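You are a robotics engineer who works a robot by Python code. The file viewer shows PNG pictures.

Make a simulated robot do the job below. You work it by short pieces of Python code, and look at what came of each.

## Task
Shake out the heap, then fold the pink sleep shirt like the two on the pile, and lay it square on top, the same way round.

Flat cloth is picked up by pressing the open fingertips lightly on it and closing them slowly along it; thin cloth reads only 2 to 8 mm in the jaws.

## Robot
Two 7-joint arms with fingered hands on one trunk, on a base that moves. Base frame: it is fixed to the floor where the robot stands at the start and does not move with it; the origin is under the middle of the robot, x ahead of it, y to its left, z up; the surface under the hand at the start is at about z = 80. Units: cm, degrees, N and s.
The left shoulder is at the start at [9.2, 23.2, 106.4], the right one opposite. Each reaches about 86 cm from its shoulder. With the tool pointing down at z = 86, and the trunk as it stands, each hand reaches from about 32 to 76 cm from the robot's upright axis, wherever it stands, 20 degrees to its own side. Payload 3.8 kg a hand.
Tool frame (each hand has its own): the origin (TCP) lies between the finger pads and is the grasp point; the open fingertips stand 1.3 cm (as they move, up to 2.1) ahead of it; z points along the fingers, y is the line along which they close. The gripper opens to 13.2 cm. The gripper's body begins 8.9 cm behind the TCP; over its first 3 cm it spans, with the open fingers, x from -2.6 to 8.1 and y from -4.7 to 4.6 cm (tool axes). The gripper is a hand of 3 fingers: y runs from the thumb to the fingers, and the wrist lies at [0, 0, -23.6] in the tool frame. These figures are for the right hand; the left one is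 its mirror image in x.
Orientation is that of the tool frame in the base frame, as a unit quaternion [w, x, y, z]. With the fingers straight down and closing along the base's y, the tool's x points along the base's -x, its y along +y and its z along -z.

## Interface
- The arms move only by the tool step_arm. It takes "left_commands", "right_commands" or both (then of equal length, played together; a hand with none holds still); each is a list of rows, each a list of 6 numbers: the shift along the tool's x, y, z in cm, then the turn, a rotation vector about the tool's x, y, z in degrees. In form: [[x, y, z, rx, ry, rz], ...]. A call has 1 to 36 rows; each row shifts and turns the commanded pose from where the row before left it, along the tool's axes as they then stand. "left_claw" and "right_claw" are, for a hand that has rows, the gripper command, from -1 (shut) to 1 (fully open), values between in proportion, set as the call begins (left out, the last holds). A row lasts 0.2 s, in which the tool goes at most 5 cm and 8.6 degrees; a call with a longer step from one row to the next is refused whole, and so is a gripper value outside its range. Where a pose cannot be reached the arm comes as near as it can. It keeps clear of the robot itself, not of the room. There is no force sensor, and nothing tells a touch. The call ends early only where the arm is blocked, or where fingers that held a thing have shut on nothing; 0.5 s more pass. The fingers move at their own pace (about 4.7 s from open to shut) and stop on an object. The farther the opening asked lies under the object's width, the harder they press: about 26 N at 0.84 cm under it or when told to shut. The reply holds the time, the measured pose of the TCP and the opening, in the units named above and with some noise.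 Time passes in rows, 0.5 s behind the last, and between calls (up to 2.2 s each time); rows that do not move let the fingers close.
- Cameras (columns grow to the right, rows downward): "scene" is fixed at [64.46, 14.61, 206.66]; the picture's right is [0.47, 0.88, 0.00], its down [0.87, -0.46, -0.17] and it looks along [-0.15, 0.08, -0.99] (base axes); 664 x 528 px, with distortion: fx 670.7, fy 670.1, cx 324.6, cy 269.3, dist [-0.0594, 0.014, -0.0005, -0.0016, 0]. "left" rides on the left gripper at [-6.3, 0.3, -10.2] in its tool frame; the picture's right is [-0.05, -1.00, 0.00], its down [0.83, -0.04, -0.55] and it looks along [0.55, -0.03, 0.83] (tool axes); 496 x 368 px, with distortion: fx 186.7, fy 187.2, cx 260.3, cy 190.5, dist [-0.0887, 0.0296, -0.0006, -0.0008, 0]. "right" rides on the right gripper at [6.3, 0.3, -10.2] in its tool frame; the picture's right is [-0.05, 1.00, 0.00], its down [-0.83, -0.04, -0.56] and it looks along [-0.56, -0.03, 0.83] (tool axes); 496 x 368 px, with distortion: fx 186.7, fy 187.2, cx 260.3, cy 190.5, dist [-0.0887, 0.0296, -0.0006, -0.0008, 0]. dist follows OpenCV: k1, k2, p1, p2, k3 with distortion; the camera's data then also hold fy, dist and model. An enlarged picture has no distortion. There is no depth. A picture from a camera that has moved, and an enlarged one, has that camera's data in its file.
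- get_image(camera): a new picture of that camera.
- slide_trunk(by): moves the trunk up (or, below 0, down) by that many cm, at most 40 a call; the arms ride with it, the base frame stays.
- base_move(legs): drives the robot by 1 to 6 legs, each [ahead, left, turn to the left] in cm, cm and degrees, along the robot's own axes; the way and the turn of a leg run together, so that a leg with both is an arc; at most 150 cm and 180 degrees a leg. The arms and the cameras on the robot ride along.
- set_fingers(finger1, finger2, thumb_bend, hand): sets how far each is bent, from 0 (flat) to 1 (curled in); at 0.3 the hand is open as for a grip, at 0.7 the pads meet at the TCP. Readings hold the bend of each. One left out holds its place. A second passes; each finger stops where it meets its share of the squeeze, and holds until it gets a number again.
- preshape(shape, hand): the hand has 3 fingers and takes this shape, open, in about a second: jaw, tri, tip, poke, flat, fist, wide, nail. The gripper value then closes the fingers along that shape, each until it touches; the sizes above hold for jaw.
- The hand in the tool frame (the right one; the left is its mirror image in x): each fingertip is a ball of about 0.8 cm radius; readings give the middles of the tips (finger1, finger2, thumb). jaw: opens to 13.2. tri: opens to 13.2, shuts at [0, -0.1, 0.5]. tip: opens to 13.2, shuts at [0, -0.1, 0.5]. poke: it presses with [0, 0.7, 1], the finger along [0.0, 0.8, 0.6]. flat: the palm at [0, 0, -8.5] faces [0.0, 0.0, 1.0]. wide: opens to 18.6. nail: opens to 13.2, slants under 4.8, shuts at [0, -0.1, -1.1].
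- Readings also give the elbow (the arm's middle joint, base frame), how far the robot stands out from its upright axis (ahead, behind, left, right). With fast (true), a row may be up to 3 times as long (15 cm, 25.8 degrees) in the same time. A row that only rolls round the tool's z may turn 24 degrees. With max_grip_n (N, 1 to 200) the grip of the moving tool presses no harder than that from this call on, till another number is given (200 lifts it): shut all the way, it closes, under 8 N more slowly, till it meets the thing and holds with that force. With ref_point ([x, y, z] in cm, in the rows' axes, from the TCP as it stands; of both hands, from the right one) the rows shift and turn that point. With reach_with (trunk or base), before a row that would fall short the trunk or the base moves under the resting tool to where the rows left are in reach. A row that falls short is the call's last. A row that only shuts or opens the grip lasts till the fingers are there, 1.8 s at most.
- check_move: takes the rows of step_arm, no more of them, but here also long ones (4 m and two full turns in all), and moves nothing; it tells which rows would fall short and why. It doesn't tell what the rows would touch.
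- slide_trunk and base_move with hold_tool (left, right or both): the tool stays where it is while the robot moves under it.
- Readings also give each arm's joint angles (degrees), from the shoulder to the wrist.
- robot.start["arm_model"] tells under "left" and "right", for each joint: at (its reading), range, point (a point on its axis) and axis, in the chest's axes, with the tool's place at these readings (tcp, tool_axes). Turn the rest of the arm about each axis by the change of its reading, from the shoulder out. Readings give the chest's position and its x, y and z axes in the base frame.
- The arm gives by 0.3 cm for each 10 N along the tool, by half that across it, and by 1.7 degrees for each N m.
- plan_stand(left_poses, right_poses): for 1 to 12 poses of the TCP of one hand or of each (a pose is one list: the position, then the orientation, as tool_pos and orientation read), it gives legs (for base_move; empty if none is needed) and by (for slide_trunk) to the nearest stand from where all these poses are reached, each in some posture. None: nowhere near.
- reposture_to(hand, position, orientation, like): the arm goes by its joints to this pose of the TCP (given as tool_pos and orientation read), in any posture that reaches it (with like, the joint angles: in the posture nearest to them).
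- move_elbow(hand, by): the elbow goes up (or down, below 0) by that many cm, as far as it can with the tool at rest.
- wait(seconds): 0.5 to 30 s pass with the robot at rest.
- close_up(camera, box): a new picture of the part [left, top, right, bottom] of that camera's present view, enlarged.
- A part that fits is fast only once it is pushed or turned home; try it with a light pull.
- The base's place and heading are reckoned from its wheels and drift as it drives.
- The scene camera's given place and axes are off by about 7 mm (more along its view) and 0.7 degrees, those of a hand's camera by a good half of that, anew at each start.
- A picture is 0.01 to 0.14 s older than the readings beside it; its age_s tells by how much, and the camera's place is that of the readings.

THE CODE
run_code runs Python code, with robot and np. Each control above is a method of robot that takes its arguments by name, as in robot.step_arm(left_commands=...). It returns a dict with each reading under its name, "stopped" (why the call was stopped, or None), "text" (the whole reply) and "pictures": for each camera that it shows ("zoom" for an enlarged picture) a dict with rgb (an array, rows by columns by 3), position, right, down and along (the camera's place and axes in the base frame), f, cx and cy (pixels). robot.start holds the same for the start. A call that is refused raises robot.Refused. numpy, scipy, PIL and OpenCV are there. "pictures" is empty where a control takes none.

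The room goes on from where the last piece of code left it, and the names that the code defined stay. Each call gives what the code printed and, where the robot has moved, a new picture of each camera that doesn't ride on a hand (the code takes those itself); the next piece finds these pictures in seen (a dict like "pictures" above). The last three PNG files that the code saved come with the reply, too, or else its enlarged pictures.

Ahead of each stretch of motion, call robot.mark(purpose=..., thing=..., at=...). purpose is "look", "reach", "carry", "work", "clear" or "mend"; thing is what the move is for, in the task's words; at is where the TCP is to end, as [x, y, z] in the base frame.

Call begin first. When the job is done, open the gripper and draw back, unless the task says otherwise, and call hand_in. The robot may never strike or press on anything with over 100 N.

Request:
begin()

```text
The code runs in /workdir/runs/start0.
t: 0.0
left_tool_pos: [34.84, 33.61, 104.73]
left_orientation: [-0.004, -0.002, 1.0, 0.002]
left_width: 13.19
left_shape: jaw
left_bend: [0.3, 0.3, 0.3]
left_fingertips: [[-1.18, 7.45, 0.53], [1.22, 7.44, 0.49], [0.02, -7.45, 0.41]]
left_joint angles: [142.5, 107.4, -76.1, 121.7, -56.1, 111.0, -38.5]
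left_elbow: [15.99, 53.2, 116.41]
right_tool_pos: [43.99, -1.82, 110.92]
right_orientation: [0.002, -0.002, 1.0, 0.001]
right_width: 13.19
right_shape: jaw
right_bend: [0.3, 0.3, 0.3]
right_fingertips: [[1.26, 7.44, 0.5], [-1.22, 7.37, 0.48], [0.06, -7.48, 0.41]]
right_joint angles: [155.2, 48.5, -83.4, 85.9, 127.2, -101.4, -16.2]
right_elbow: [33.72, -28.91, 126.8]
trunk travel left (down, up): [-35.0, 13.2]
robot x, y, heading: [0.21, -0.07, 0.1]
stands out: [48.0, 28.0, 60.0, 35.0]
chest position: [4.68, 0.01, 104.9]
chest axes: [[0.874, 0.0, -0.4859], [0.0, 1.0, 0.0], [0.4859, 0.0, 0.874]]
at 0 s; pictures: scene
```

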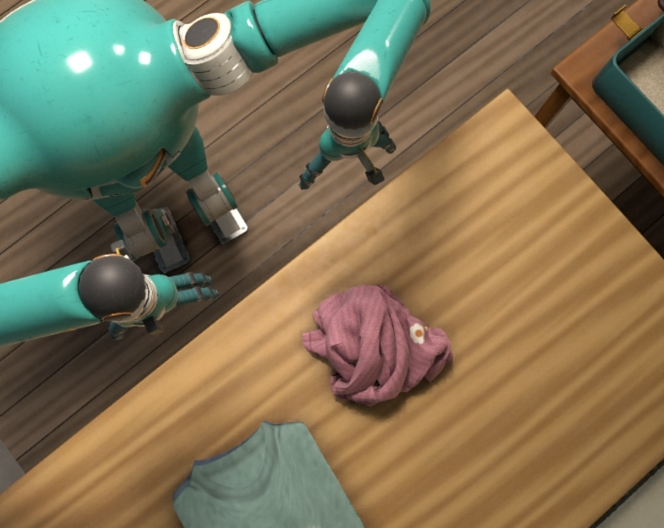

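```python
import json, cv2
from PIL import Image
print(robot.start.keys())
print(json.dumps(robot.start["arm_model"],default=lambda o: np.array(o).tolist()))
print(robot.start['text'])
for c in ['left','right']:
    r=robot.get_image(camera=c)
    p=r['pictures'][c]
    print({k:v for k,v in p.items() if k!='rgb'})
    Image.fromarray(p['rgb']).resize((992,736),Image.LANCZOS).save(f'{c}.png')
r=robot.get_image(camera='scene')
p=r['pictures']['scene']; S0=p
print({k:v for k,v in p.items() if k!='rgb'})
Image.fromarray(p['rgb']).resize((1328,1056),Image.LANCZOS).save('scene.png')
```

```text
dict_keys(['stopped', 'text', 't', 'left_tool_pos', 'left_orientation', 'left_width', 'left_shape', 'left_bend', 'left_fingertips', 'left_joint angles', 'left_elbow', 'right_tool_pos', 'right_orientation', 'right_width', 'right_shape', 'right_bend', 'right_fingertips', 'right_joint angles', 'right_elbow', 'trunk travel left (down, up)', 'robot x, y, heading', 'stands out', 'chest position', 'chest axes', 'pictures', 'arm_model'])
{"left": {"at": [142.54, 107.36, -76.13, 121.68, -56.09, 111.04, -38.48], "range": [[-66.0, 170.0], [-23.0, 147.0], [-147.0, 147.0], [2.0, 144.0], [-164.0, 164.0], [-115.0, 115.0], [-172.0, 172.0]], "point": [[2.0, 17.39, 0.0], [3.24, 23.21, 3.5], [3.22, 32.46, 6.33], [4.37, 53.24, 15.54], [8.24, 48.27, 23.28], [15.14, 33.5, 35.25], [17.78, 33.52, 30.42]], "axis": [[0.0, -0.9553, -0.2955], [-0.7938, -0.1797, 0.581], [0.0018, -0.956, -0.2933], [0.9165, 0.1189, -0.3821], [-0.3414, 0.7303, -0.5917], [0.6845, 0.6246, 0.376], [-0.4786, -0.004, 0.878]], "slides": [false, false, false, false, false, false, false], "tcp": [26.46, 33.59, 14.5], "tool_axes": [[-0.878, -0.003, -0.4786], [-0.0046, 1.0, 0.002], [0.4786, 0.004, -0.878]]}, "right": {"at": [155.2, 48.49, -83.42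, 85.9, 127.18, -101.42, -16.19], "range": [[-66.0, 170.0], [-23.0, 147.0], [-147.0, 147.0], [2.0, 144.0], [-164.0, 164.0], [-115.0, 115.0], [-172.0, 172.0]], "point": [[2.0, -17.39, 0.0], [2.86, -23.14, 3.72], [6.32, -25.73, 12.37], [14.74, -28.9, 33.27], [17.09, -20.93, 38.78], [19.88, -1.86, 44.97], [22.57, -1.85, 40.17]], "axis": [[0.0, -0.9553, 0.2955], [0.9078, -0.124, -0.4008], [0.3584, -0.2671, 0.8945], [-0.9268, 0.0136, 0.3754], [0.1378, 0.942, 0.306], [0.8385, -0.2755, 0.4702], [0.4895, 0.0015, -0.872]], "slides": [false, false, false, false, false, false, false], "tcp": [31.45, -1.83, 24.36], "tool_axes": [[-0.872, -0.0036, -0.4895], [-0.0038, 1.0, -0.0005], [0.4895, 0.0015, -0.872]]}}
t: 0.0
left_tool_pos: [34.84, 33.61, 104.73]
left_orientation: [-0.004, -0.002, 1.0, 0.002]
left_width: 13.19
left_shape: jaw
left_bend: [0.3, 0.3, 0.3]
left_fingertips: [[-1.18, 7.45, 0.53], [1.22, 7.44, 0.49], [0.02, -7.45, 0.41]]
left_joint angles: [142.5, 107.4, -76.1, 121.7, -56.1, 111.0, -38.5]
left_elbow: [15.99, 53.2, 116.41]
right_tool_pos: [43.99, -1.82, 110.92]
right_orientation: [0.002, -0.002, 1.0, 0.001]
right_width: 13.19
right_shape: jaw
right_bend: [0.3, 0.3, 0.3]
right_fingertips: [[1.26, 7.44, 0.5], [-1.22, 7.37, 0.48], [0.06, -7.48, 0.41]]
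right_joint angles: [155.2, 48.5, -83.4, 85.9, 127.2, -101.4, -16.2]
right_elbow: [33.72, -28.91, 126.8]
trunk travel left (down, up): [-35.0, 13.2]
robot x, y, heading: [0.21, -0.07, 0.1]
stands out: [48.0, 28.0, 60.0, 35.0]
chest position: [4.68, 0.01, 104.9]
chest axes: [[0.874, 0.0, -0.4859], [0.0, 1.0, 0.0], [0.4859, 0.0, 0.874]]
{'position': array([ 41.24,  33.85, 114.9 ]), 'right': array([ 0.0537, -0.9986, -0.0051]), 'down': array([-0.8257, -0.0473,  0.5621]), 'along': array([-0.5616, -0.0259, -0.827 ]), 'f': 186.7, 'cx': 260.3, 'cy': 190.5, 'fy': 187.2, 'dist': array([-0.0887,  0.0296, -0.0006, -0.0008,  0.    ]), 'model': 'radial', 'age_s': 0.029}
{'position': array([ 37.6 ,  -1.56, 121.12]), 'right': array([0.0497, 0.9988, 0.0021]), 'down': array([ 0.8287, -0.0425,  0.5581]), 'along': array([ 0.5574, -0.026 , -0.8299]), 'f': 186.7, 'cx': 260.3, 'cy': 190.5, 'fy': 187.2, 'dist': array([-0.0887,  0.0296, -0.0006, -0.0008,  0.    ]), 'model': 'radial', 'age_s': 0.036}
{'position': array([ 64.46,  14.61, 206.66]), 'right': array([0.4682, 0.8836, 0.    ]), 'down': array([ 0.8704, -0.4613, -0.172 ]), 'along': array([-0.152 ,  0.0805, -0.9851]), 'f': 670.7, 'cx': 324.6, 'cy': 269.3, 'fy': 670.1, 'dist': array([-0.0594,  0.014 , -0.0005, -0.0016,  0.    ]), 'model': 'radial', 'age_s': 0.051}
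at 0 s; pictures: left.png, right.png, scene.png
```

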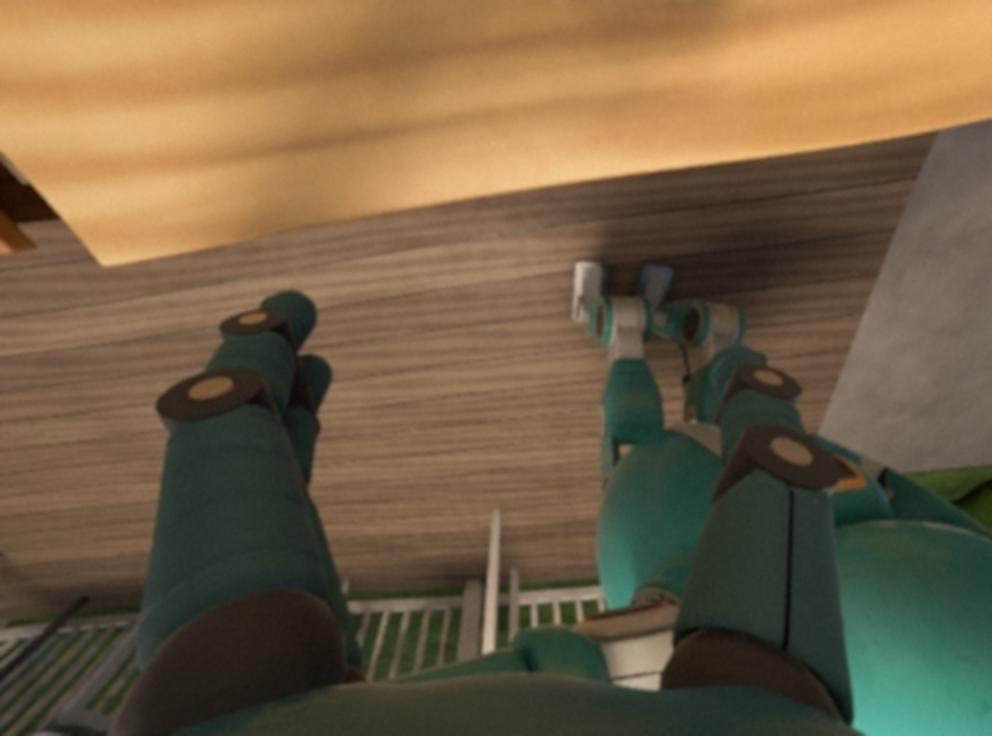

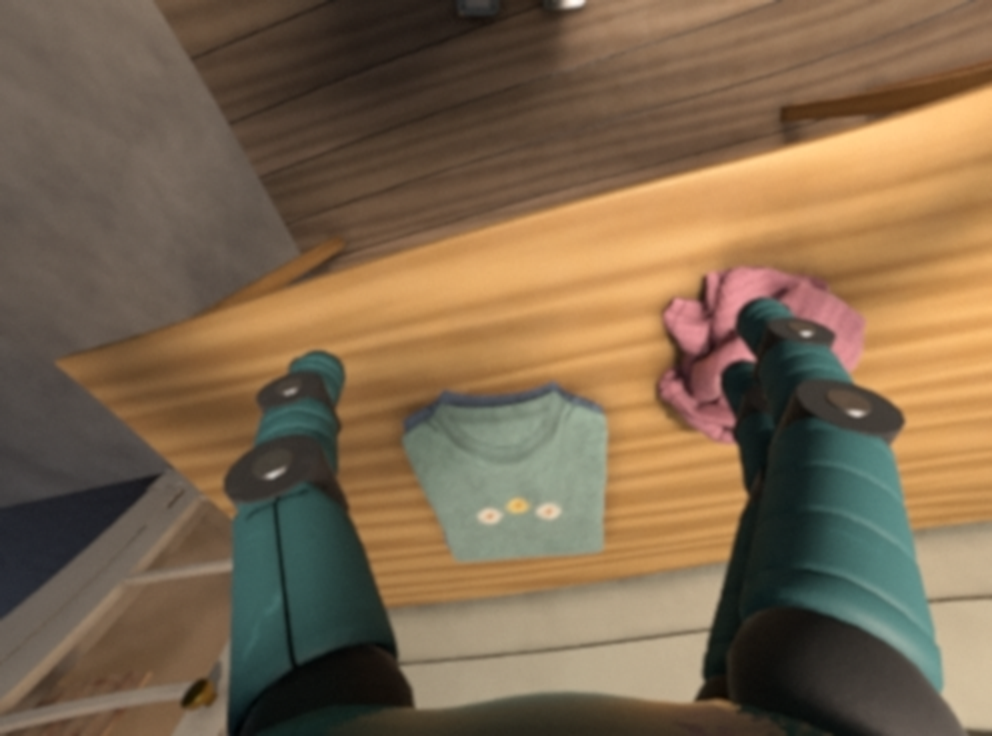

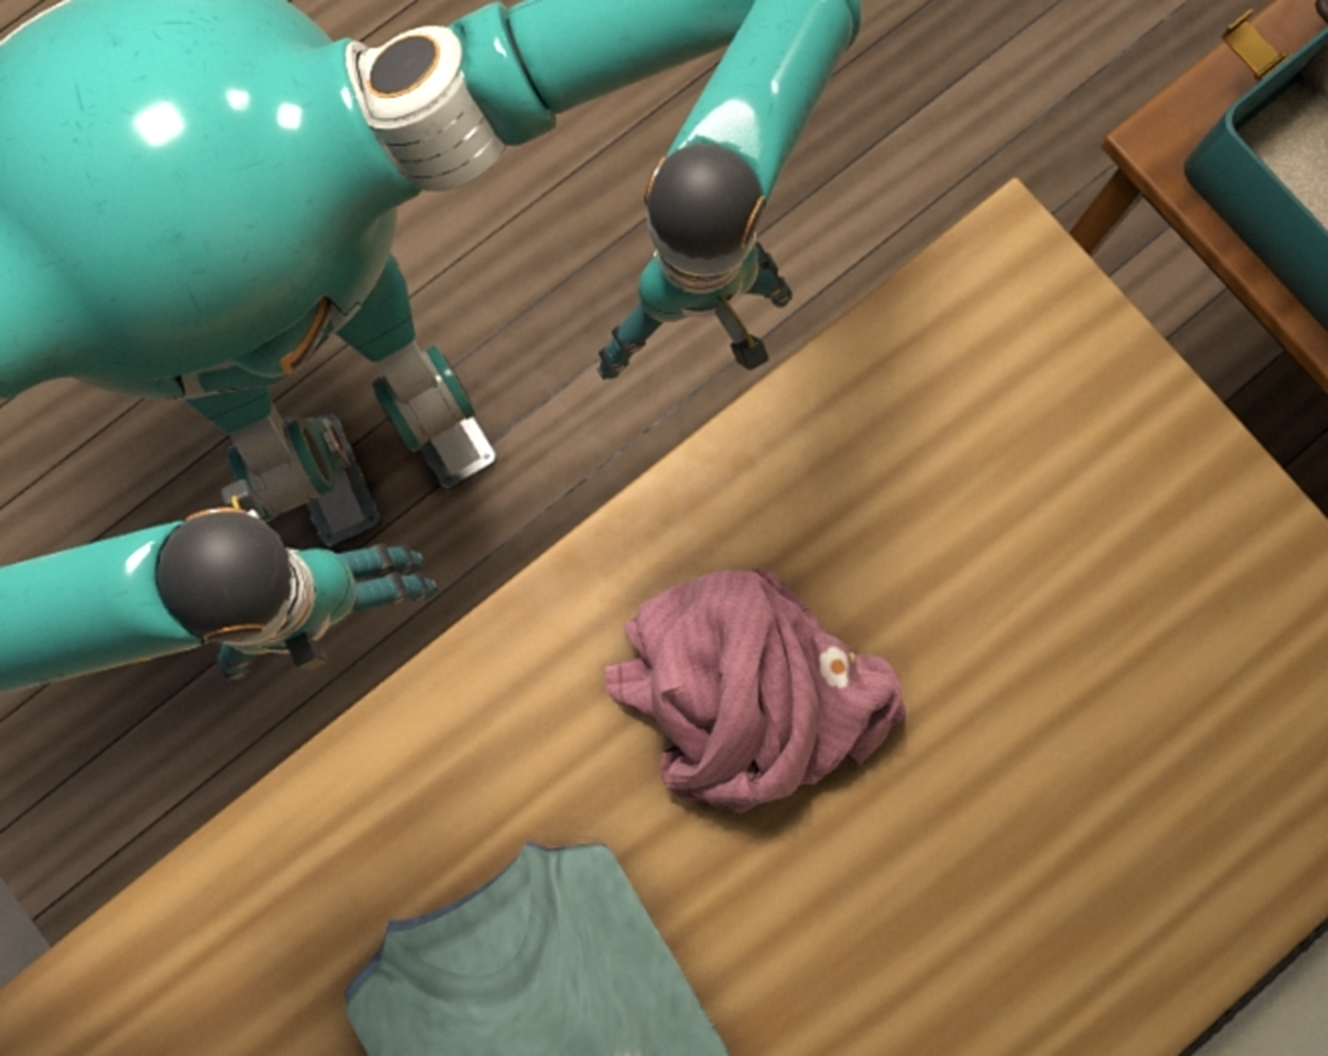

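```python
from scipy.spatial.transform import Rotation as Rot
from PIL import ImageDraw
def proj(p,P):
    P=np.asarray(P,float); d=P-np.asarray(p['position'])
    X=d@np.asarray(p['right']);Y=d@np.asarray(p['down']);Z=d@np.asarray(p['along'])
    Z=np.where(Z<1e-3,1e-3,Z)
    x=X/Z;y=Y/Z
    if p.get('dist') is not None:
        k1,k2,p1,p2,k3=p['dist']; r2=x*x+y*y
        f=1+k1*r2+k2*r2*r2+k3*r2**3
        x,y=x*f+2*p1*x*y+p2*(r2+2*x*x), y*f+p1*(r2+2*y*y)+2*p2*x*y
    return np.stack([p['f']*x+p['cx'],p.get('fy',p['f'])*y+p['cy']],-1)
def ray(p,uv):
    uv=np.asarray(uv,float).reshape(-1,1,2)
    K=np.array([[p['f'],0,p['cx']],[0,p.get('fy',p['f']),p['cy']],[0,0,1]])
    D=np.asarray(p['dist']) if p.get('dist') is not None else np.zeros(5)
    n=cv2.undistortPointsIter(uv,K,D,None,None,(3,100,1e-9)).reshape(-1,2)
    d=n[:,:1]*np.asarray(p['right'])+n[:,1:]*np.asarray(p['down'])+np.asarray(p['along'])
    return d/np.linalg.norm(d,axis=1,keepdims=True)
def onz(p,uv,z=80):
    d=ray(p,uv);o=np.asarray(p['position']);t=(z-o[2])/d[:,2]
    return o+d*t[:,None]
def tri(obs):
    A=np.zeros((3,3));b=np.zeros(3)
    for p,uv in obs:
        d=ray(p,uv)[0];M=np.eye(3)-np.outer(d,d);A+=M;b+=M@np.asarray(p['position'])
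    X=np.linalg.solve(A,b)
    return X,[float(np.linalg.norm(np.cross(X-np.asarray(p['position']),ray(p,uv)[0]))) for p,uv in obs]
def topmap(p,xr=(25,125),yr=(-60,90),z=80,s=7,grid=10,name=None):
    # up = +x, left = +y
    xs=xr[1]-(np.arange(int((xr[1]-xr[0])*s))+.5)/s; ys=yr[1]-(np.arange(int((yr[1]-yr[0])*s))+.5)/s
    X,Y=np.meshgrid(xs,ys,indexing='ij')
    uv=proj(p,np.stack([X,Y,np.full_like(X,z)],-1)).astype(np.float32)
    im=cv2.remap(p['rgb'],uv[...,0],uv[...,1],cv2.INTER_CUBIC)
    I=Image.fromarray(im)
    if grid:
        I=I.convert('RGBA');O=Image.new('RGBA',I.size,(0,0,0,0));d=ImageDraw.Draw(O)
        for x in range(int(np.ceil(xr[0]/grid)*grid),int(xr[1])+1,grid):
            v=(xr[1]-x)*s;d.line([(0,v),(I.size[0],v)],fill=(255,255,255,70));d.text((2,v-11),f'x{x}',fill=(0,255,255,255))
        for y in range(int(np.ceil(yr[0]/grid)*grid),int(yr[1])+1,grid):
            u=(yr[1]-y)*s;d.line([(u,0),(u,I.size[1])],fill=(255,255,255,70));d.text((u+2,2),f'y{y}',fill=(0,255,255,255))
        I=Image.alpha_composite(I,O).convert('RGB')
    if name:I.save(name)
    return I
R0=robot.get_image(camera='right')['pictures']['right']
L0=robot.get_image(camera='left')['pictures']['left']
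topmap(S0,name='m1.png');topmap(R0,name='m2.png')
z=robot.close_up(camera='scene',box=[290,270,470,420])['pictures']['zoom']
print(z['rgb'].shape,{k:v for k,v in z.items() if k!='rgb'})
Image.fromarray(z['rgb']).save('z.png')
```

```text
(524, 664, 3) {'position': array([ 64.46,  14.61, 206.66]), 'right': array([0.4682, 0.8836, 0.    ]), 'down': array([ 0.8704, -0.4613, -0.172 ]), 'along': array([-0.152 ,  0.0805, -0.9851]), 'f': 2322.4, 'cx': 138.3, 'cy': -2.4, 'age_s': 0.051}
at 0 s; pictures: m1.png, m2.png, z.png
```

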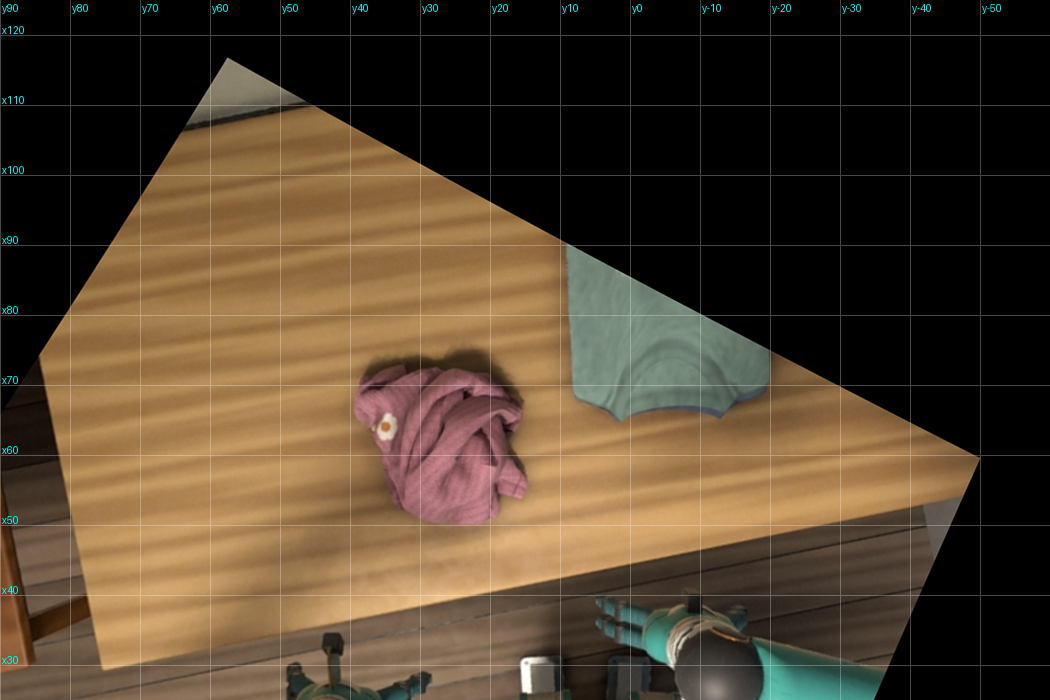

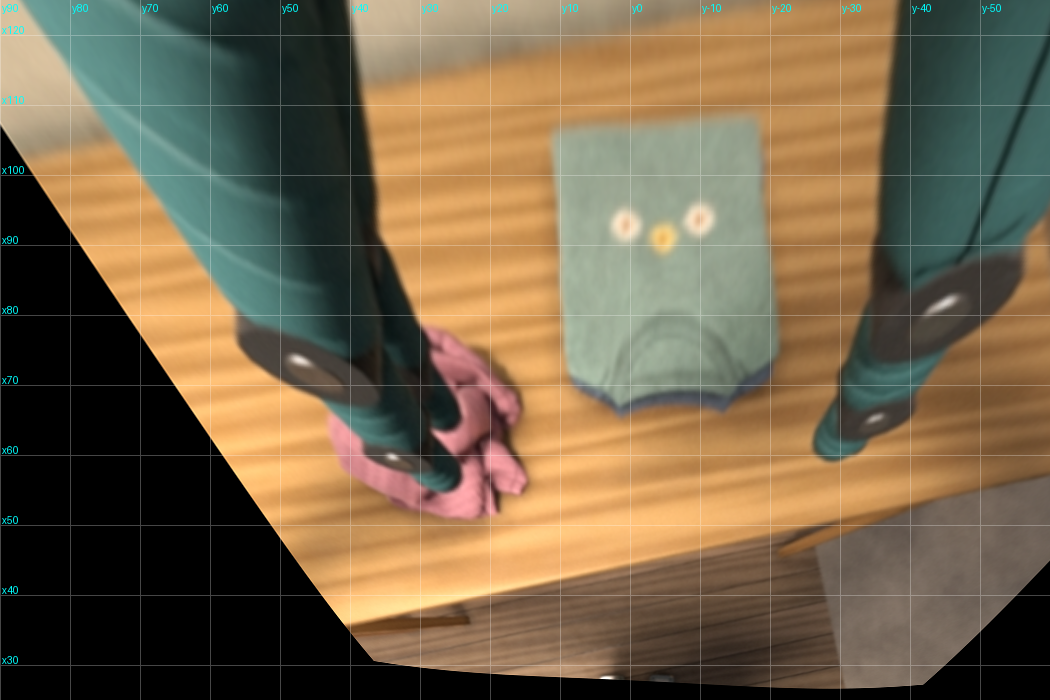

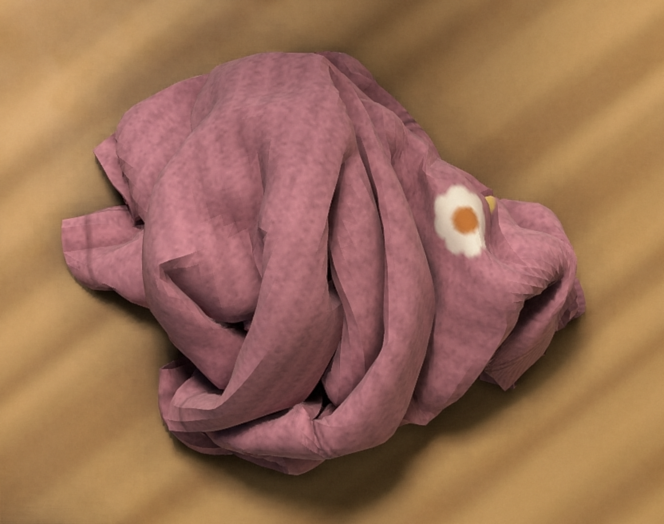

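```python
Zr=robot.close_up(camera='right',box=[185,175,325,295])['pictures']['zoom']
Image.fromarray(Zr['rgb']).resize((992,736),Image.LANCZOS).save('z1.png')
Zs=robot.close_up(camera='scene',box=[160,400,380,528])['pictures']['zoom']
Image.fromarray(Zs['rgb']).resize((Zs['rgb'].shape[1]*2,Zs['rgb'].shape[0]*2),Image.LANCZOS).save('z2.png')
Zh=robot.close_up(camera='right',box=[315,120,445,230])['pictures']['zoom']
Image.fromarray(Zh['rgb']).resize((992,736),Image.LANCZOS).save('z3.png')
print(Zr['rgb'].shape,Zs['rgb'].shape,Zh['rgb'].shape)
```

```text
(369, 496, 3) (524, 664, 3) (369, 496, 3)
at 0 s; pictures: z1.png, z2.png, z3.png
```

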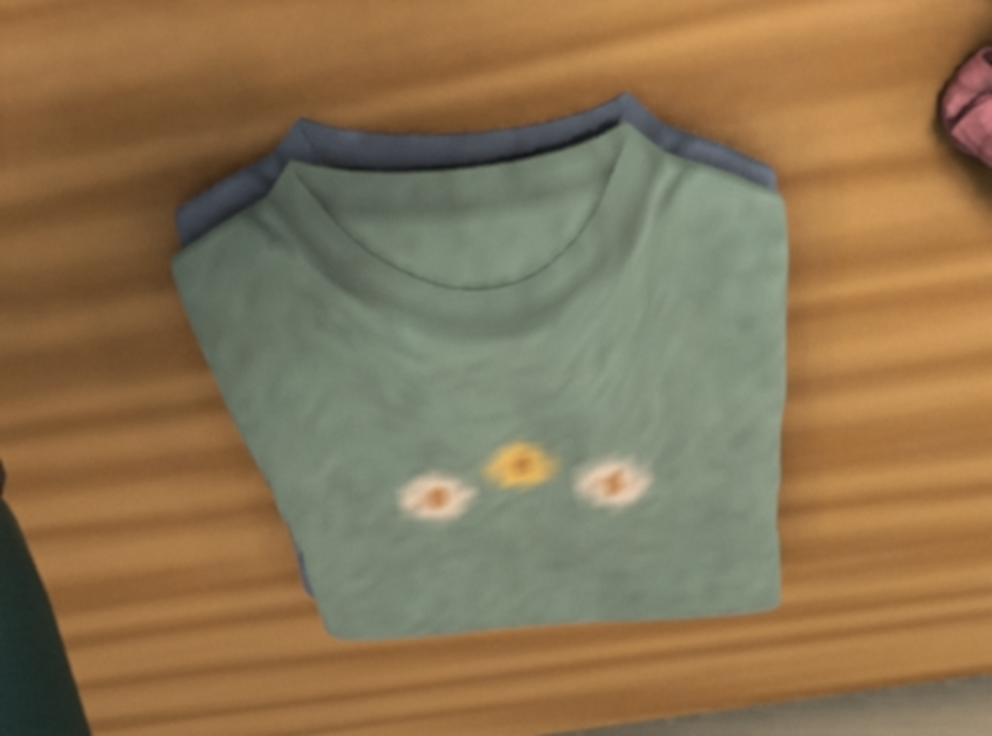

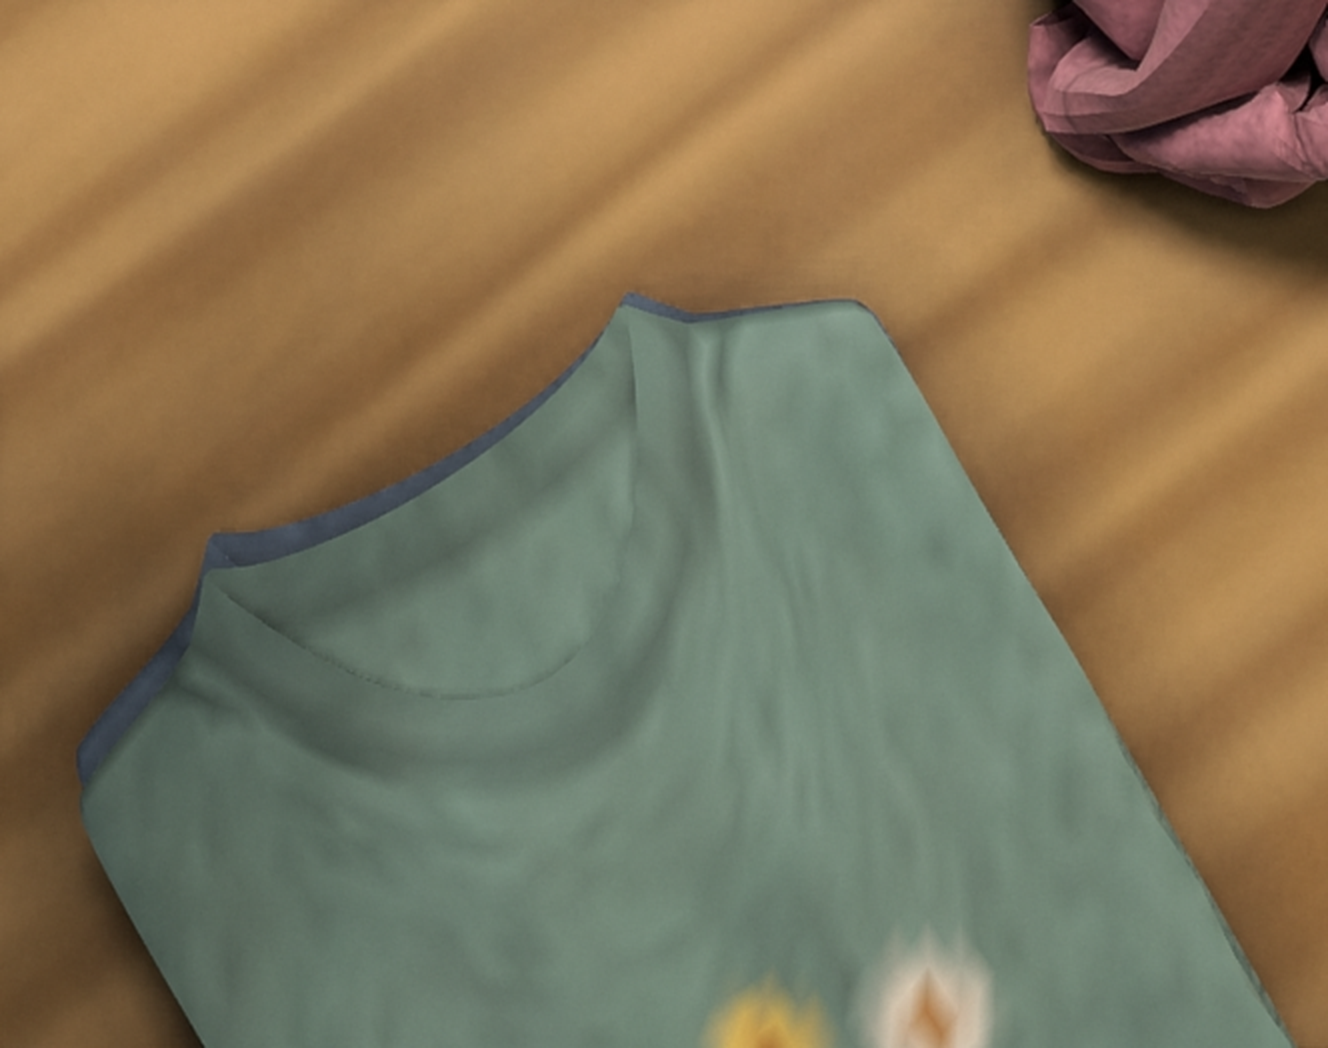

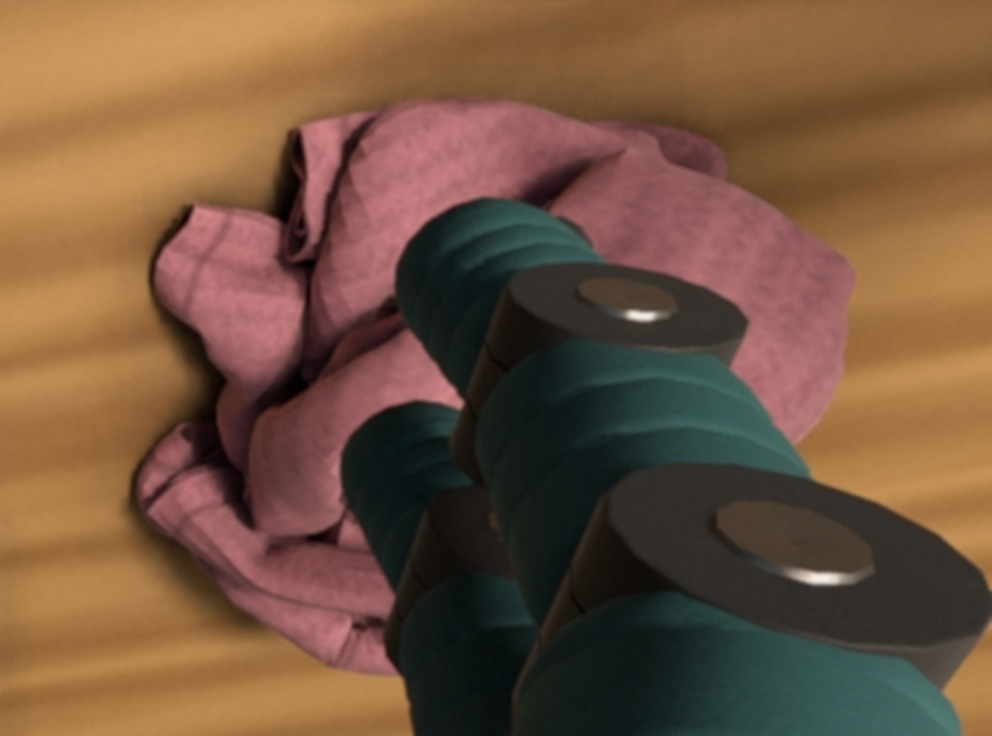

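```python
def zr(u,v): return ((u+.5)/2-.5,(v+.5)*369/736-.5)
def zs(u,v): return ((u+.5)/2-.5,(v+.5)/2-.5)
for n,a,b in [('collarL',(625,122),(625,305)),('collarR',(293,160),(208,572)),('shL',(783,198),(868,307)),('shR',(173,265),(82,805)),('bluecolL',(625,93),(628,293)),('bluecolR',(302,118),(213,534)),('yel',(520,465),(768,1045)),('whL',(612,483),(930,1015))]:
    print(n,*[np.round(x,2) for x in tri([(Zr,zr(*a)),(Zs,zs(*b))])])
for z_ in [81,82,83]:
    print(z_,np.round(onz(Zr,[zr(778,607),zr(335,638),zr(783,198),zr(173,265)],z_),1).tolist())
# table corner
print('corner',tri([(S0,(508,89)),(L0,(52,133))]))
print(onz(S0,[(508,89),(0,494),(663,259),(663,460),(594,527)],80).round(1))
print(onz(R0,[(28,180),(495,42),(195,304),(495,260)],80).round(1))
print('cuff',tri([(z,(62,220)),(Zh,zr(191,206))]),tri([(z,(96,150)),(Zh,zr(298,128))]))
```

```text
collarL [65.09  1.46 82.59] [0.24 0.24]
collarR [ 66.12 -12.92  83.04] [0.15 0.15]
shL [68.54  8.08 83.91] [0.15 0.15]
shR [ 70.24 -18.6   84.87] [0.14 0.14]
bluecolL [64.82  1.56 80.81] [0.2 0.2]
bluecolR [ 65.22 -12.7   81.19] [0.14 0.14]
yel [85.62 -4.17 84.13] [0.18 0.18]
whL [87.04  0.48 84.37] [0.09 0.09]
81 [[104.6, 11.0, 81.0], [106.6, -17.5, 81.0], [71.0, 8.7, 81.0], [73.7, -20.6, 81.0]]
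82 [[102.9, 10.6, 82.0], [104.9, -17.1, 82.0], [70.2, 8.4, 82.0], [72.8, -20.1, 82.0]]
83 [[101.3, 10.3, 83.0], [103.2, -16.7, 83.0], [69.4, 8.2, 83.0], [71.9, -19.6, 83.0]]
corner (array([28.9417945 , 75.7213293 , 79.16576737]), [0.32361663307754834, 0.32361663307753785])
[[ 29.5  75.3  80. ]
 [ 54.1 -47.5  80. ]
 [ 74.1  84.4  80. ]
 [106.4  63.8  80. ]
 [110.4  46.1  80. ]]
[[ 58.6 -65.6  80. ]
 [ 35.6  40.6  80. ]
 [128.9 -37.3  80. ]
 [102.4  86.6  80. ]]
cuff (array([53.98164334, 15.43315173, 80.82872848]), [0.12183973306926628, 0.12183973306925845]) (array([51.44851083, 18.84576452, 80.37331975]), [0.1308476226613742, 0.13084762266137442])
at 0 s; pictures: none, as the robot has not moved
```

```python
def cu(cam,box,name,k=2,gain=1.0):
    z=robot.close_up(camera=cam,box=list(map(float,box)))['pictures']['zoom']
    a=np.clip(z['rgb'].astype(float)*gain,0,255).astype(np.uint8)
    Image.fromarray(a).resize((int(a.shape[1]*k),int(a.shape[0]*k)),Image.LANCZOS).save(name)
    return z
A1=cu('scene',[295,280,405,368],'z1.png',1.7,1.3)
A2=cu('scene',[305,325,415,413],'z2.png',1.7,1.3)
A3=cu('scene',[355,300,465,388],'z3.png',1.7,1.3)
```

```text
at 0 s; pictures: z1.png, z2.png, z3.png
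```

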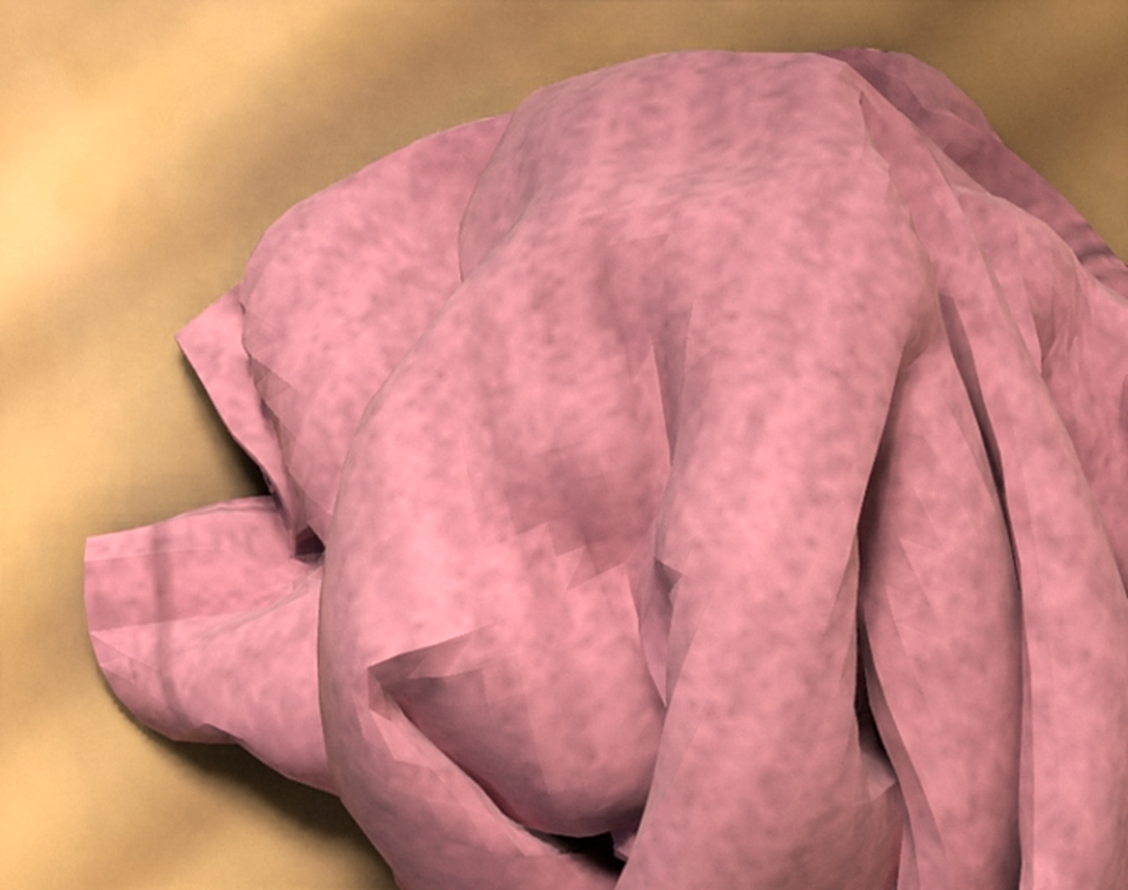

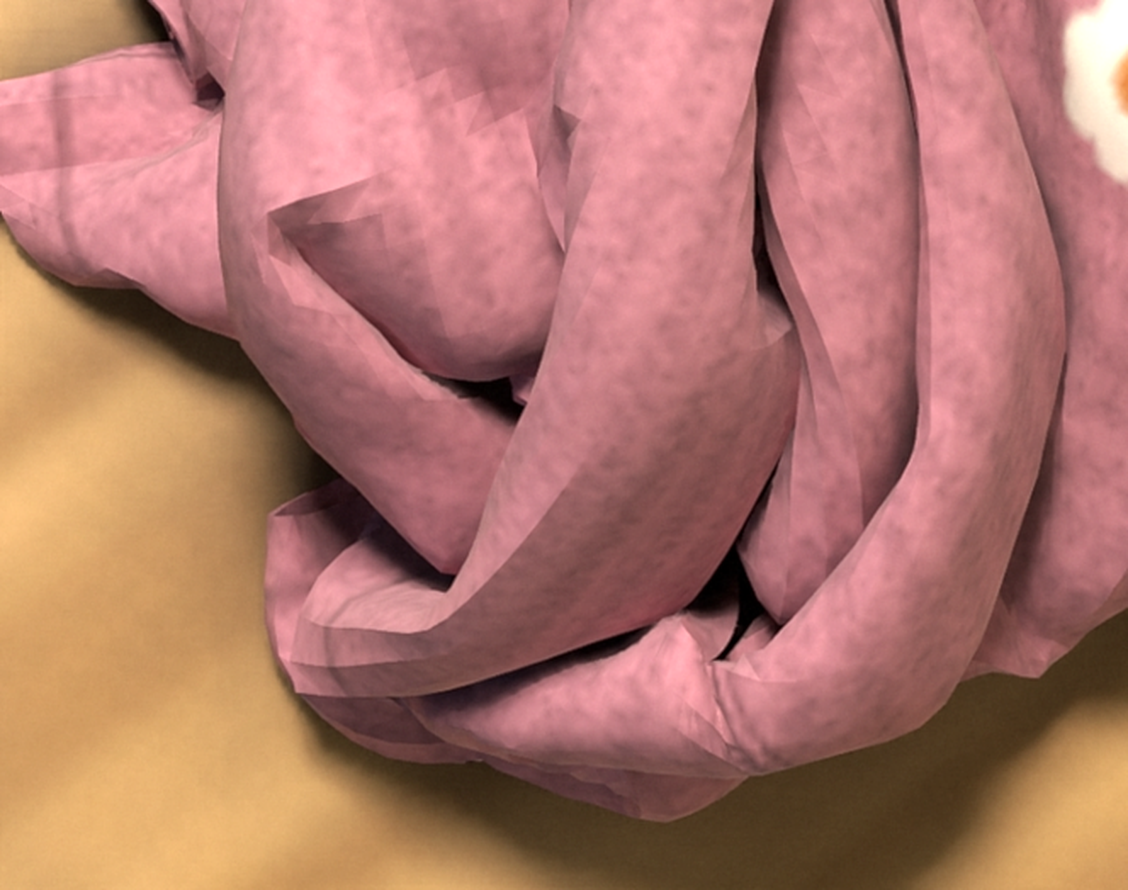

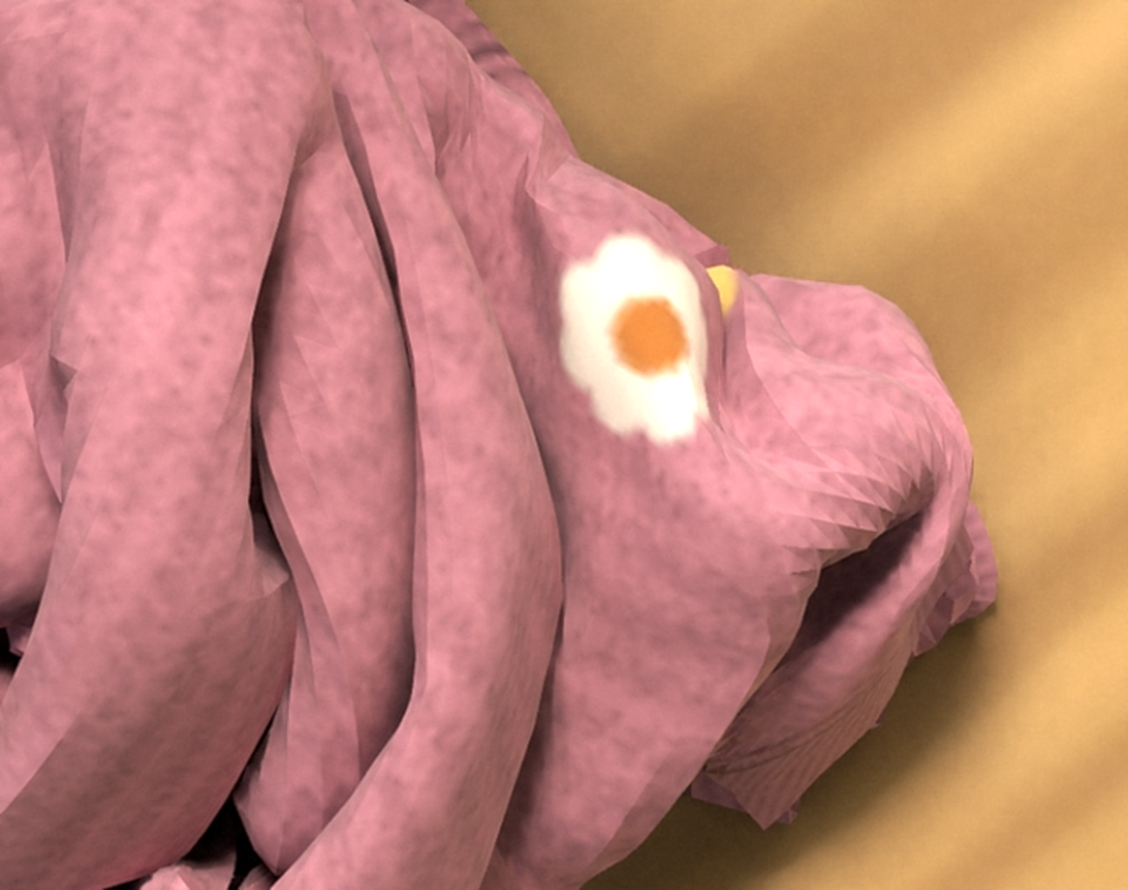

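```python
from scipy.spatial.transform import Slerp, RotationSpline
from scipy.interpolate import PchipInterpolator, CubicSpline
from scipy.optimize import least_squares
np.set_printoptions(precision=2,suppress=True,linewidth=160)
TH=np.radians(11.4); U=np.array([np.cos(TH),np.sin(TH),0]); V=np.array([-np.sin(TH),np.cos(TH),0]); EZ=np.array([0,0,1.])
def W(u,v,z=0): return u*U+v*V+z*EZ
def T(p): p=np.asarray(p,float); return np.stack([p@U,p@V,p[...,2]],-1)
def q2R(q): return Rot.from_quat([q[1],q[2],q[3],q[0]])
def R2q(R): q=R.as_quat(); return [float(q[3]),float(q[0]),float(q[1]),float(q[2])]
last=dict(robot.start); CMD={}; FT=[]
def meas(h): return np.array(last[h+'_tool_pos'],float),q2R(last[h+'_orientation'])
def sync(hs=('left','right')):
    for h in hs: CMD[h]=meas(h)
sync()
def upd(r,show=True):
    last.update({k:v for k,v in r.items() if k!='pictures'})
    for h in ('left','right'): FT.append((h,last[h+'_shape'],last[h+'_width'],last[h+'_fingertips']))
    if show:
        print('t',last['t'],'stopped',r.get('stopped'),'base',last['robot x, y, heading'],'chest',last['chest position'])
        for h in ('left','right'):
            p,R=meas(h); print(' ',h,'uvz',T(p),'err',T(p-CMD[h][0]),'aerr %.1f'%np.degrees((CMD[h][1].inv()*R).magnitude()),'w',last[h+'_width'],'q',last[h+'_joint angles'],'elb',T(last[h+'_elbow']))
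    return r
def ori(zdir,ydir):
    # directions in table axes (u,v,z)
    z=W(*zdir); z=z/np.linalg.norm(z); y=W(*ydir); y=y-z*(y@z); y/=np.linalg.norm(y)
    return Rot.from_matrix(np.stack([np.cross(y,z),y,z],1))
def od(yaz,tilt=0,taz=0):
    # fingers down, closing axis at azimuth yaz (deg from u), then tilted so that the fingers lean toward azimuth taz
    R=ori((0,0,-1),(np.cos(np.radians(yaz)),np.sin(np.radians(yaz)),0))
    d=W(np.cos(np.radians(taz)),np.sin(np.radians(taz)),0)
    return Rot.from_rotvec(np.cross(-EZ,d)*np.radians(tilt))*R
def rows_from(start,poses):
    p,R=start; out=[]
    for p2,R2 in poses:
        out.append([float(a) for a in list(R.inv().apply(p2-p))+list(np.degrees((R.inv()*R2).as_rotvec()))]); p,R=p2,R2
    return out
def plan(wl=None,wr=None,v=3.5,w=7.5,ease=2,n=None):
    ws={h:[CMD[h]]+[(np.asarray(p,float),R) for p,R in x] for h,x in (('left',wl),('right',wr)) if x}
    m=len(next(iter(ws.values())))
    seg=np.array([max(max(np.linalg.norm(x[i+1][0]-x[i][0])/v,np.degrees((x[i][1].inv()*x[i+1][1]).magnitude())/w,1e-3) for x in ws.values()) for i in range(m-1)])
    s=np.r_[0,np.cumsum(seg)]; N=n or int(np.ceil(s[-1]+ease))
    while True:
        k=np.arange(N)+.5; sp=np.minimum(1,np.minimum(k,N-k)/max(ease,1e-6)); t=np.cumsum(sp)/sp.sum()*s[-1]; t[-1]=s[-1]
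        out={}
        for h,x in ws.items():
            P=PchipInterpolator(s,np.array([a[0] for a in x]))(t); Rs=Slerp(s,Rot.concatenate([a[1] for a in x]))(np.clip(t,0,s[-1]))
            out[h]=[(P[i],Rs[i]) for i in range(N)]
        rr=np.concatenate([rows_from(CMD[h],out[h]) for h in out])
        if n or (np.linalg.norm(rr[:,:3],axis=1).max()<max(4.95,v*1.3) and np.linalg.norm(rr[:,3:],axis=1).max()<max(8.5,w*1.1)): return out
        N+=1
def check(pl):
    kw={h+'_commands':rows_from(CMD[h],pl[h][max(0,len(pl[h])-1)%2::2] if len(pl[h])>36 else pl[h]) for h in pl}
    r=robot.check_move(**kw); print(r['text'][:900]); return r
def play(pl,lc=None,rc=None,show=True,**kw):
    N=len(next(iter(pl.values())))
    for i in range(0,N,36):
        a={h+'_commands':rows_from(CMD[h],pl[h][i:i+36]) for h in pl}
        if i==0 and lc is not None:a['left_claw']=float(lc)
        if i==0 and rc is not None:a['right_claw']=float(rc)
        r=robot.step_arm(**a,**kw)
        for h in pl: CMD[h]=pl[h][min(i+36,N)-1]
        upd(r,show and (i+36>=N or r['stopped'] is not None))
        if r['stopped']: print(r['text'][:700]); sync(pl.keys()); break
    return r
def claw(wd): return float(np.clip(wd/6.6-1,-1,1))
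def mark(p,t,at): robot.mark(purpose=p,thing=t,at=[round(float(a),1) for a in at])
def leg_to(u,v,hd):
    x,y,h=last['robot x, y, heading']; h=np.radians(h); d=W(u,v)[:2]-[x,y]; a=np.radians(hd)+TH-h
    d=np.array([[np.cos(h),np.sin(h)],[-np.sin(h),np.cos(h)]])@d
    if abs(a)>1e-4: d=np.linalg.solve(np.array([[np.sin(a),np.cos(a)-1],[1-np.cos(a),np.sin(a)]])/a,d)
    return [float(d[0]),float(d[1]),float(np.degrees(a))]
AM=robot.start['arm_model']
def fk(h,q,chest=None,full=False):
    m=AM[h]; R=np.eye(3); t=np.zeros(3); pts=[]
    for i in range(7):
        a=np.array(m['axis'][i]);a=a/np.linalg.norm(a);p=np.array(m['point'][i]); pts.append(R@p+t)
        Ri=cv2.Rodrigues(a*np.radians(q[i]-m['at'][i]))[0]; t=R@(p-Ri@p)+t; R=R@Ri
    cp,cR=chest or (np.array(last['chest position']),np.array(last['chest axes']).T)
    P=cp+cR@(R@np.array(m['tcp'])+t); RR=cR@R@np.array(m['tool_axes']).T
    return (P,RR,np.array([cp+cR@x for x in pts])) if full else (P,RR)
print(fk('left',last['left_joint angles'],full=True))
print('emblem',tri([(S0,(165,152)),(L0,(426,238))]))
print('feet',onz(S0,[(246,230),(225,243),(168,271)],2))
print('table legs',T(onz(R0,[(391,57),(170,122)],0)))
def zz(u,v,k=1.7): return ((u+.5)/k-.5,(v+.5)/k-.5)
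print('collar',T(onz(A3,[zz(765,825),zz(995,600),zz(715,760)],81.5)), 'seam',T(onz(A2,[zz(730,720)],85)))
print(leg_to(14,24,0))
```

```text
(array([ 34.85,  33.6 , 104.71]), array([[-1.  , -0.  , -0.01],
       [-0.  ,  1.  ,  0.  ],
       [ 0.01,  0.  , -1.  ]]), array([[  6.43,  17.4 , 103.93],
       [  9.21,  23.22, 106.38],
       [ 10.56,  32.47, 108.86],
       [ 16.03,  53.26, 116.35],
       [ 23.18,  48.29, 121.23],
       [ 35.03,  33.53, 128.34],
       [ 34.99,  33.54, 122.84]]))
emblem (array([19.14,  8.03, 97.22]), [2.4427307803874267, 2.442730780387433])
feet [[ 10.31  15.45   2.  ]
 [ 10.96   7.77   2.  ]
 [ 10.61 -11.85   2.  ]]
table legs [[ 47.59  63.13   0.  ]
 [ 50.05 -71.87   0.  ]]
collar [[77.83 17.12 81.5 ]
 [77.42 23.08 81.5 ]
 [76.36 17.18 81.5 ]] seam [[73.37  7.61 85.  ]]
[11.385666861123376, 25.39354619565668, 11.3]
at 0 s; pictures: none, as the robot has not moved
```

```python
mark('reach','pink sleep shirt',W(14+34.6,24+33.6,104.7))
r=upd(robot.base_move(legs=[leg_to(14,24,0)])); sync(); print(r['text'])
```

```text
t 2.7 stopped None base [8.94, 26.27, 11.3] chest [13.52, 27.11, 104.91]
  left uvz [ 48.94  57.36 104.68] err [ 8.15 31.3  -0.05] aerr 11.1 w 13.19 q [142.5, 107.4, -76.1, 121.7, -56.1, 111.0, -38.5] elb [ 30.12  76.95 116.38]
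  right uvz [ 57.93  21.92 110.92] err [15.16 32.4   0.  ] aerr 11.1 w 13.19 q [155.2, 48.5, -83.4, 85.9, 127.2, -101.5, -16.2] elb [ 47.51  -5.21 126.8 ]
t: 2.7
left_tool_pos: [36.64, 65.9, 104.68]
left_orientation: [-0.005, -0.099, 0.995, 0.0]
left_width: 13.19
left_shape: jaw
left_bend: [0.3, 0.3, 0.3]
left_fingertips: [[-1.18, 7.45, 0.53], [1.22, 7.44, 0.49], [0.02, -7.45, 0.41]]
left_joint angles: [142.5, 107.4, -76.1, 121.7, -56.1, 111.0, -38.5]
left_elbow: [14.32, 81.39, 116.38]
right_tool_pos: [52.45, 32.94, 110.92]
right_orientation: [0.002, -0.099, 0.995, 0.0]
right_width: 13.19
right_shape: jaw
right_bend: [0.3, 0.3, 0.3]
right_fingertips: [[1.26, 7.44, 0.5], [-1.22, 7.37, 0.48], [0.06, -7.48, 0.41]]
right_joint angles: [155.2, 48.5, -83.4, 85.9, 127.2, -101.5, -16.2]
right_elbow: [47.6, 4.28, 126.8]
trunk travel left (down, up): [-35.0, 13.2]
robot x, y, heading: [8.94, 26.27, 11.3]
stands out: [48.0, 28.0, 60.0, 35.0]
chest position: [13.52, 27.11, 104.91]
chest axes: [[0.8574, 0.1687, -0.4861], [-0.1937, 0.9811, -0.0012], [0.4767, 0.0952, 0.8739]]
at 3 s; pictures: scene
```

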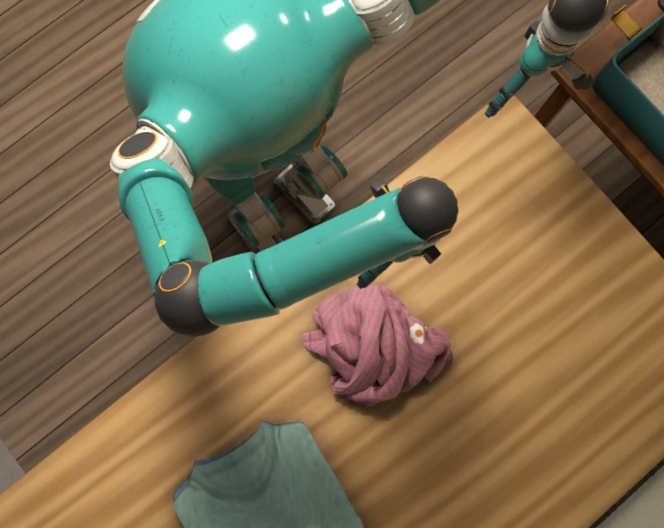

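```python
def tips(h):
    p,R=meas(h); return p+R.apply(np.array(last[h+'_fingertips']))
def draw(z,pts,name,k=2,gain=1.,col=(255,0,0)):
    a=np.clip(z['rgb'].astype(float)*gain,0,255).astype(np.uint8)
    I=Image.fromarray(a).resize((int(a.shape[1]*k),int(a.shape[0]*k)),Image.LANCZOS); d=ImageDraw.Draw(I)
    for i,P in enumerate(pts):
        u,v=(proj(z,P)+.5)*k-.5; d.ellipse([u-4,v-4,u+4,v+4],outline=col); d.text((u+6,v-6),str(i),fill=col)
    I.save(name)
def gi(c): return robot.get_image(camera=c)['pictures'][c]
def zoom(c,box): return robot.close_up(camera=c,box=list(map(float,box)))['pictures']['zoom']
R1=gi('right');L1=gi('left');S1=gi('scene')
z=zoom('scene',[330,0,664,310]); draw(z,list(tips('right'))+list(tips('left'))+[R1['position'],L1['position']],'a.png',1.8)
draw(R1,[],'b.png'); ZR1=zoom('right',[170,80,320,200]); draw(ZR1,[],'c.png',2,1.2)
```

```text
at 3 s; pictures: a.png, b.png, c.png
```

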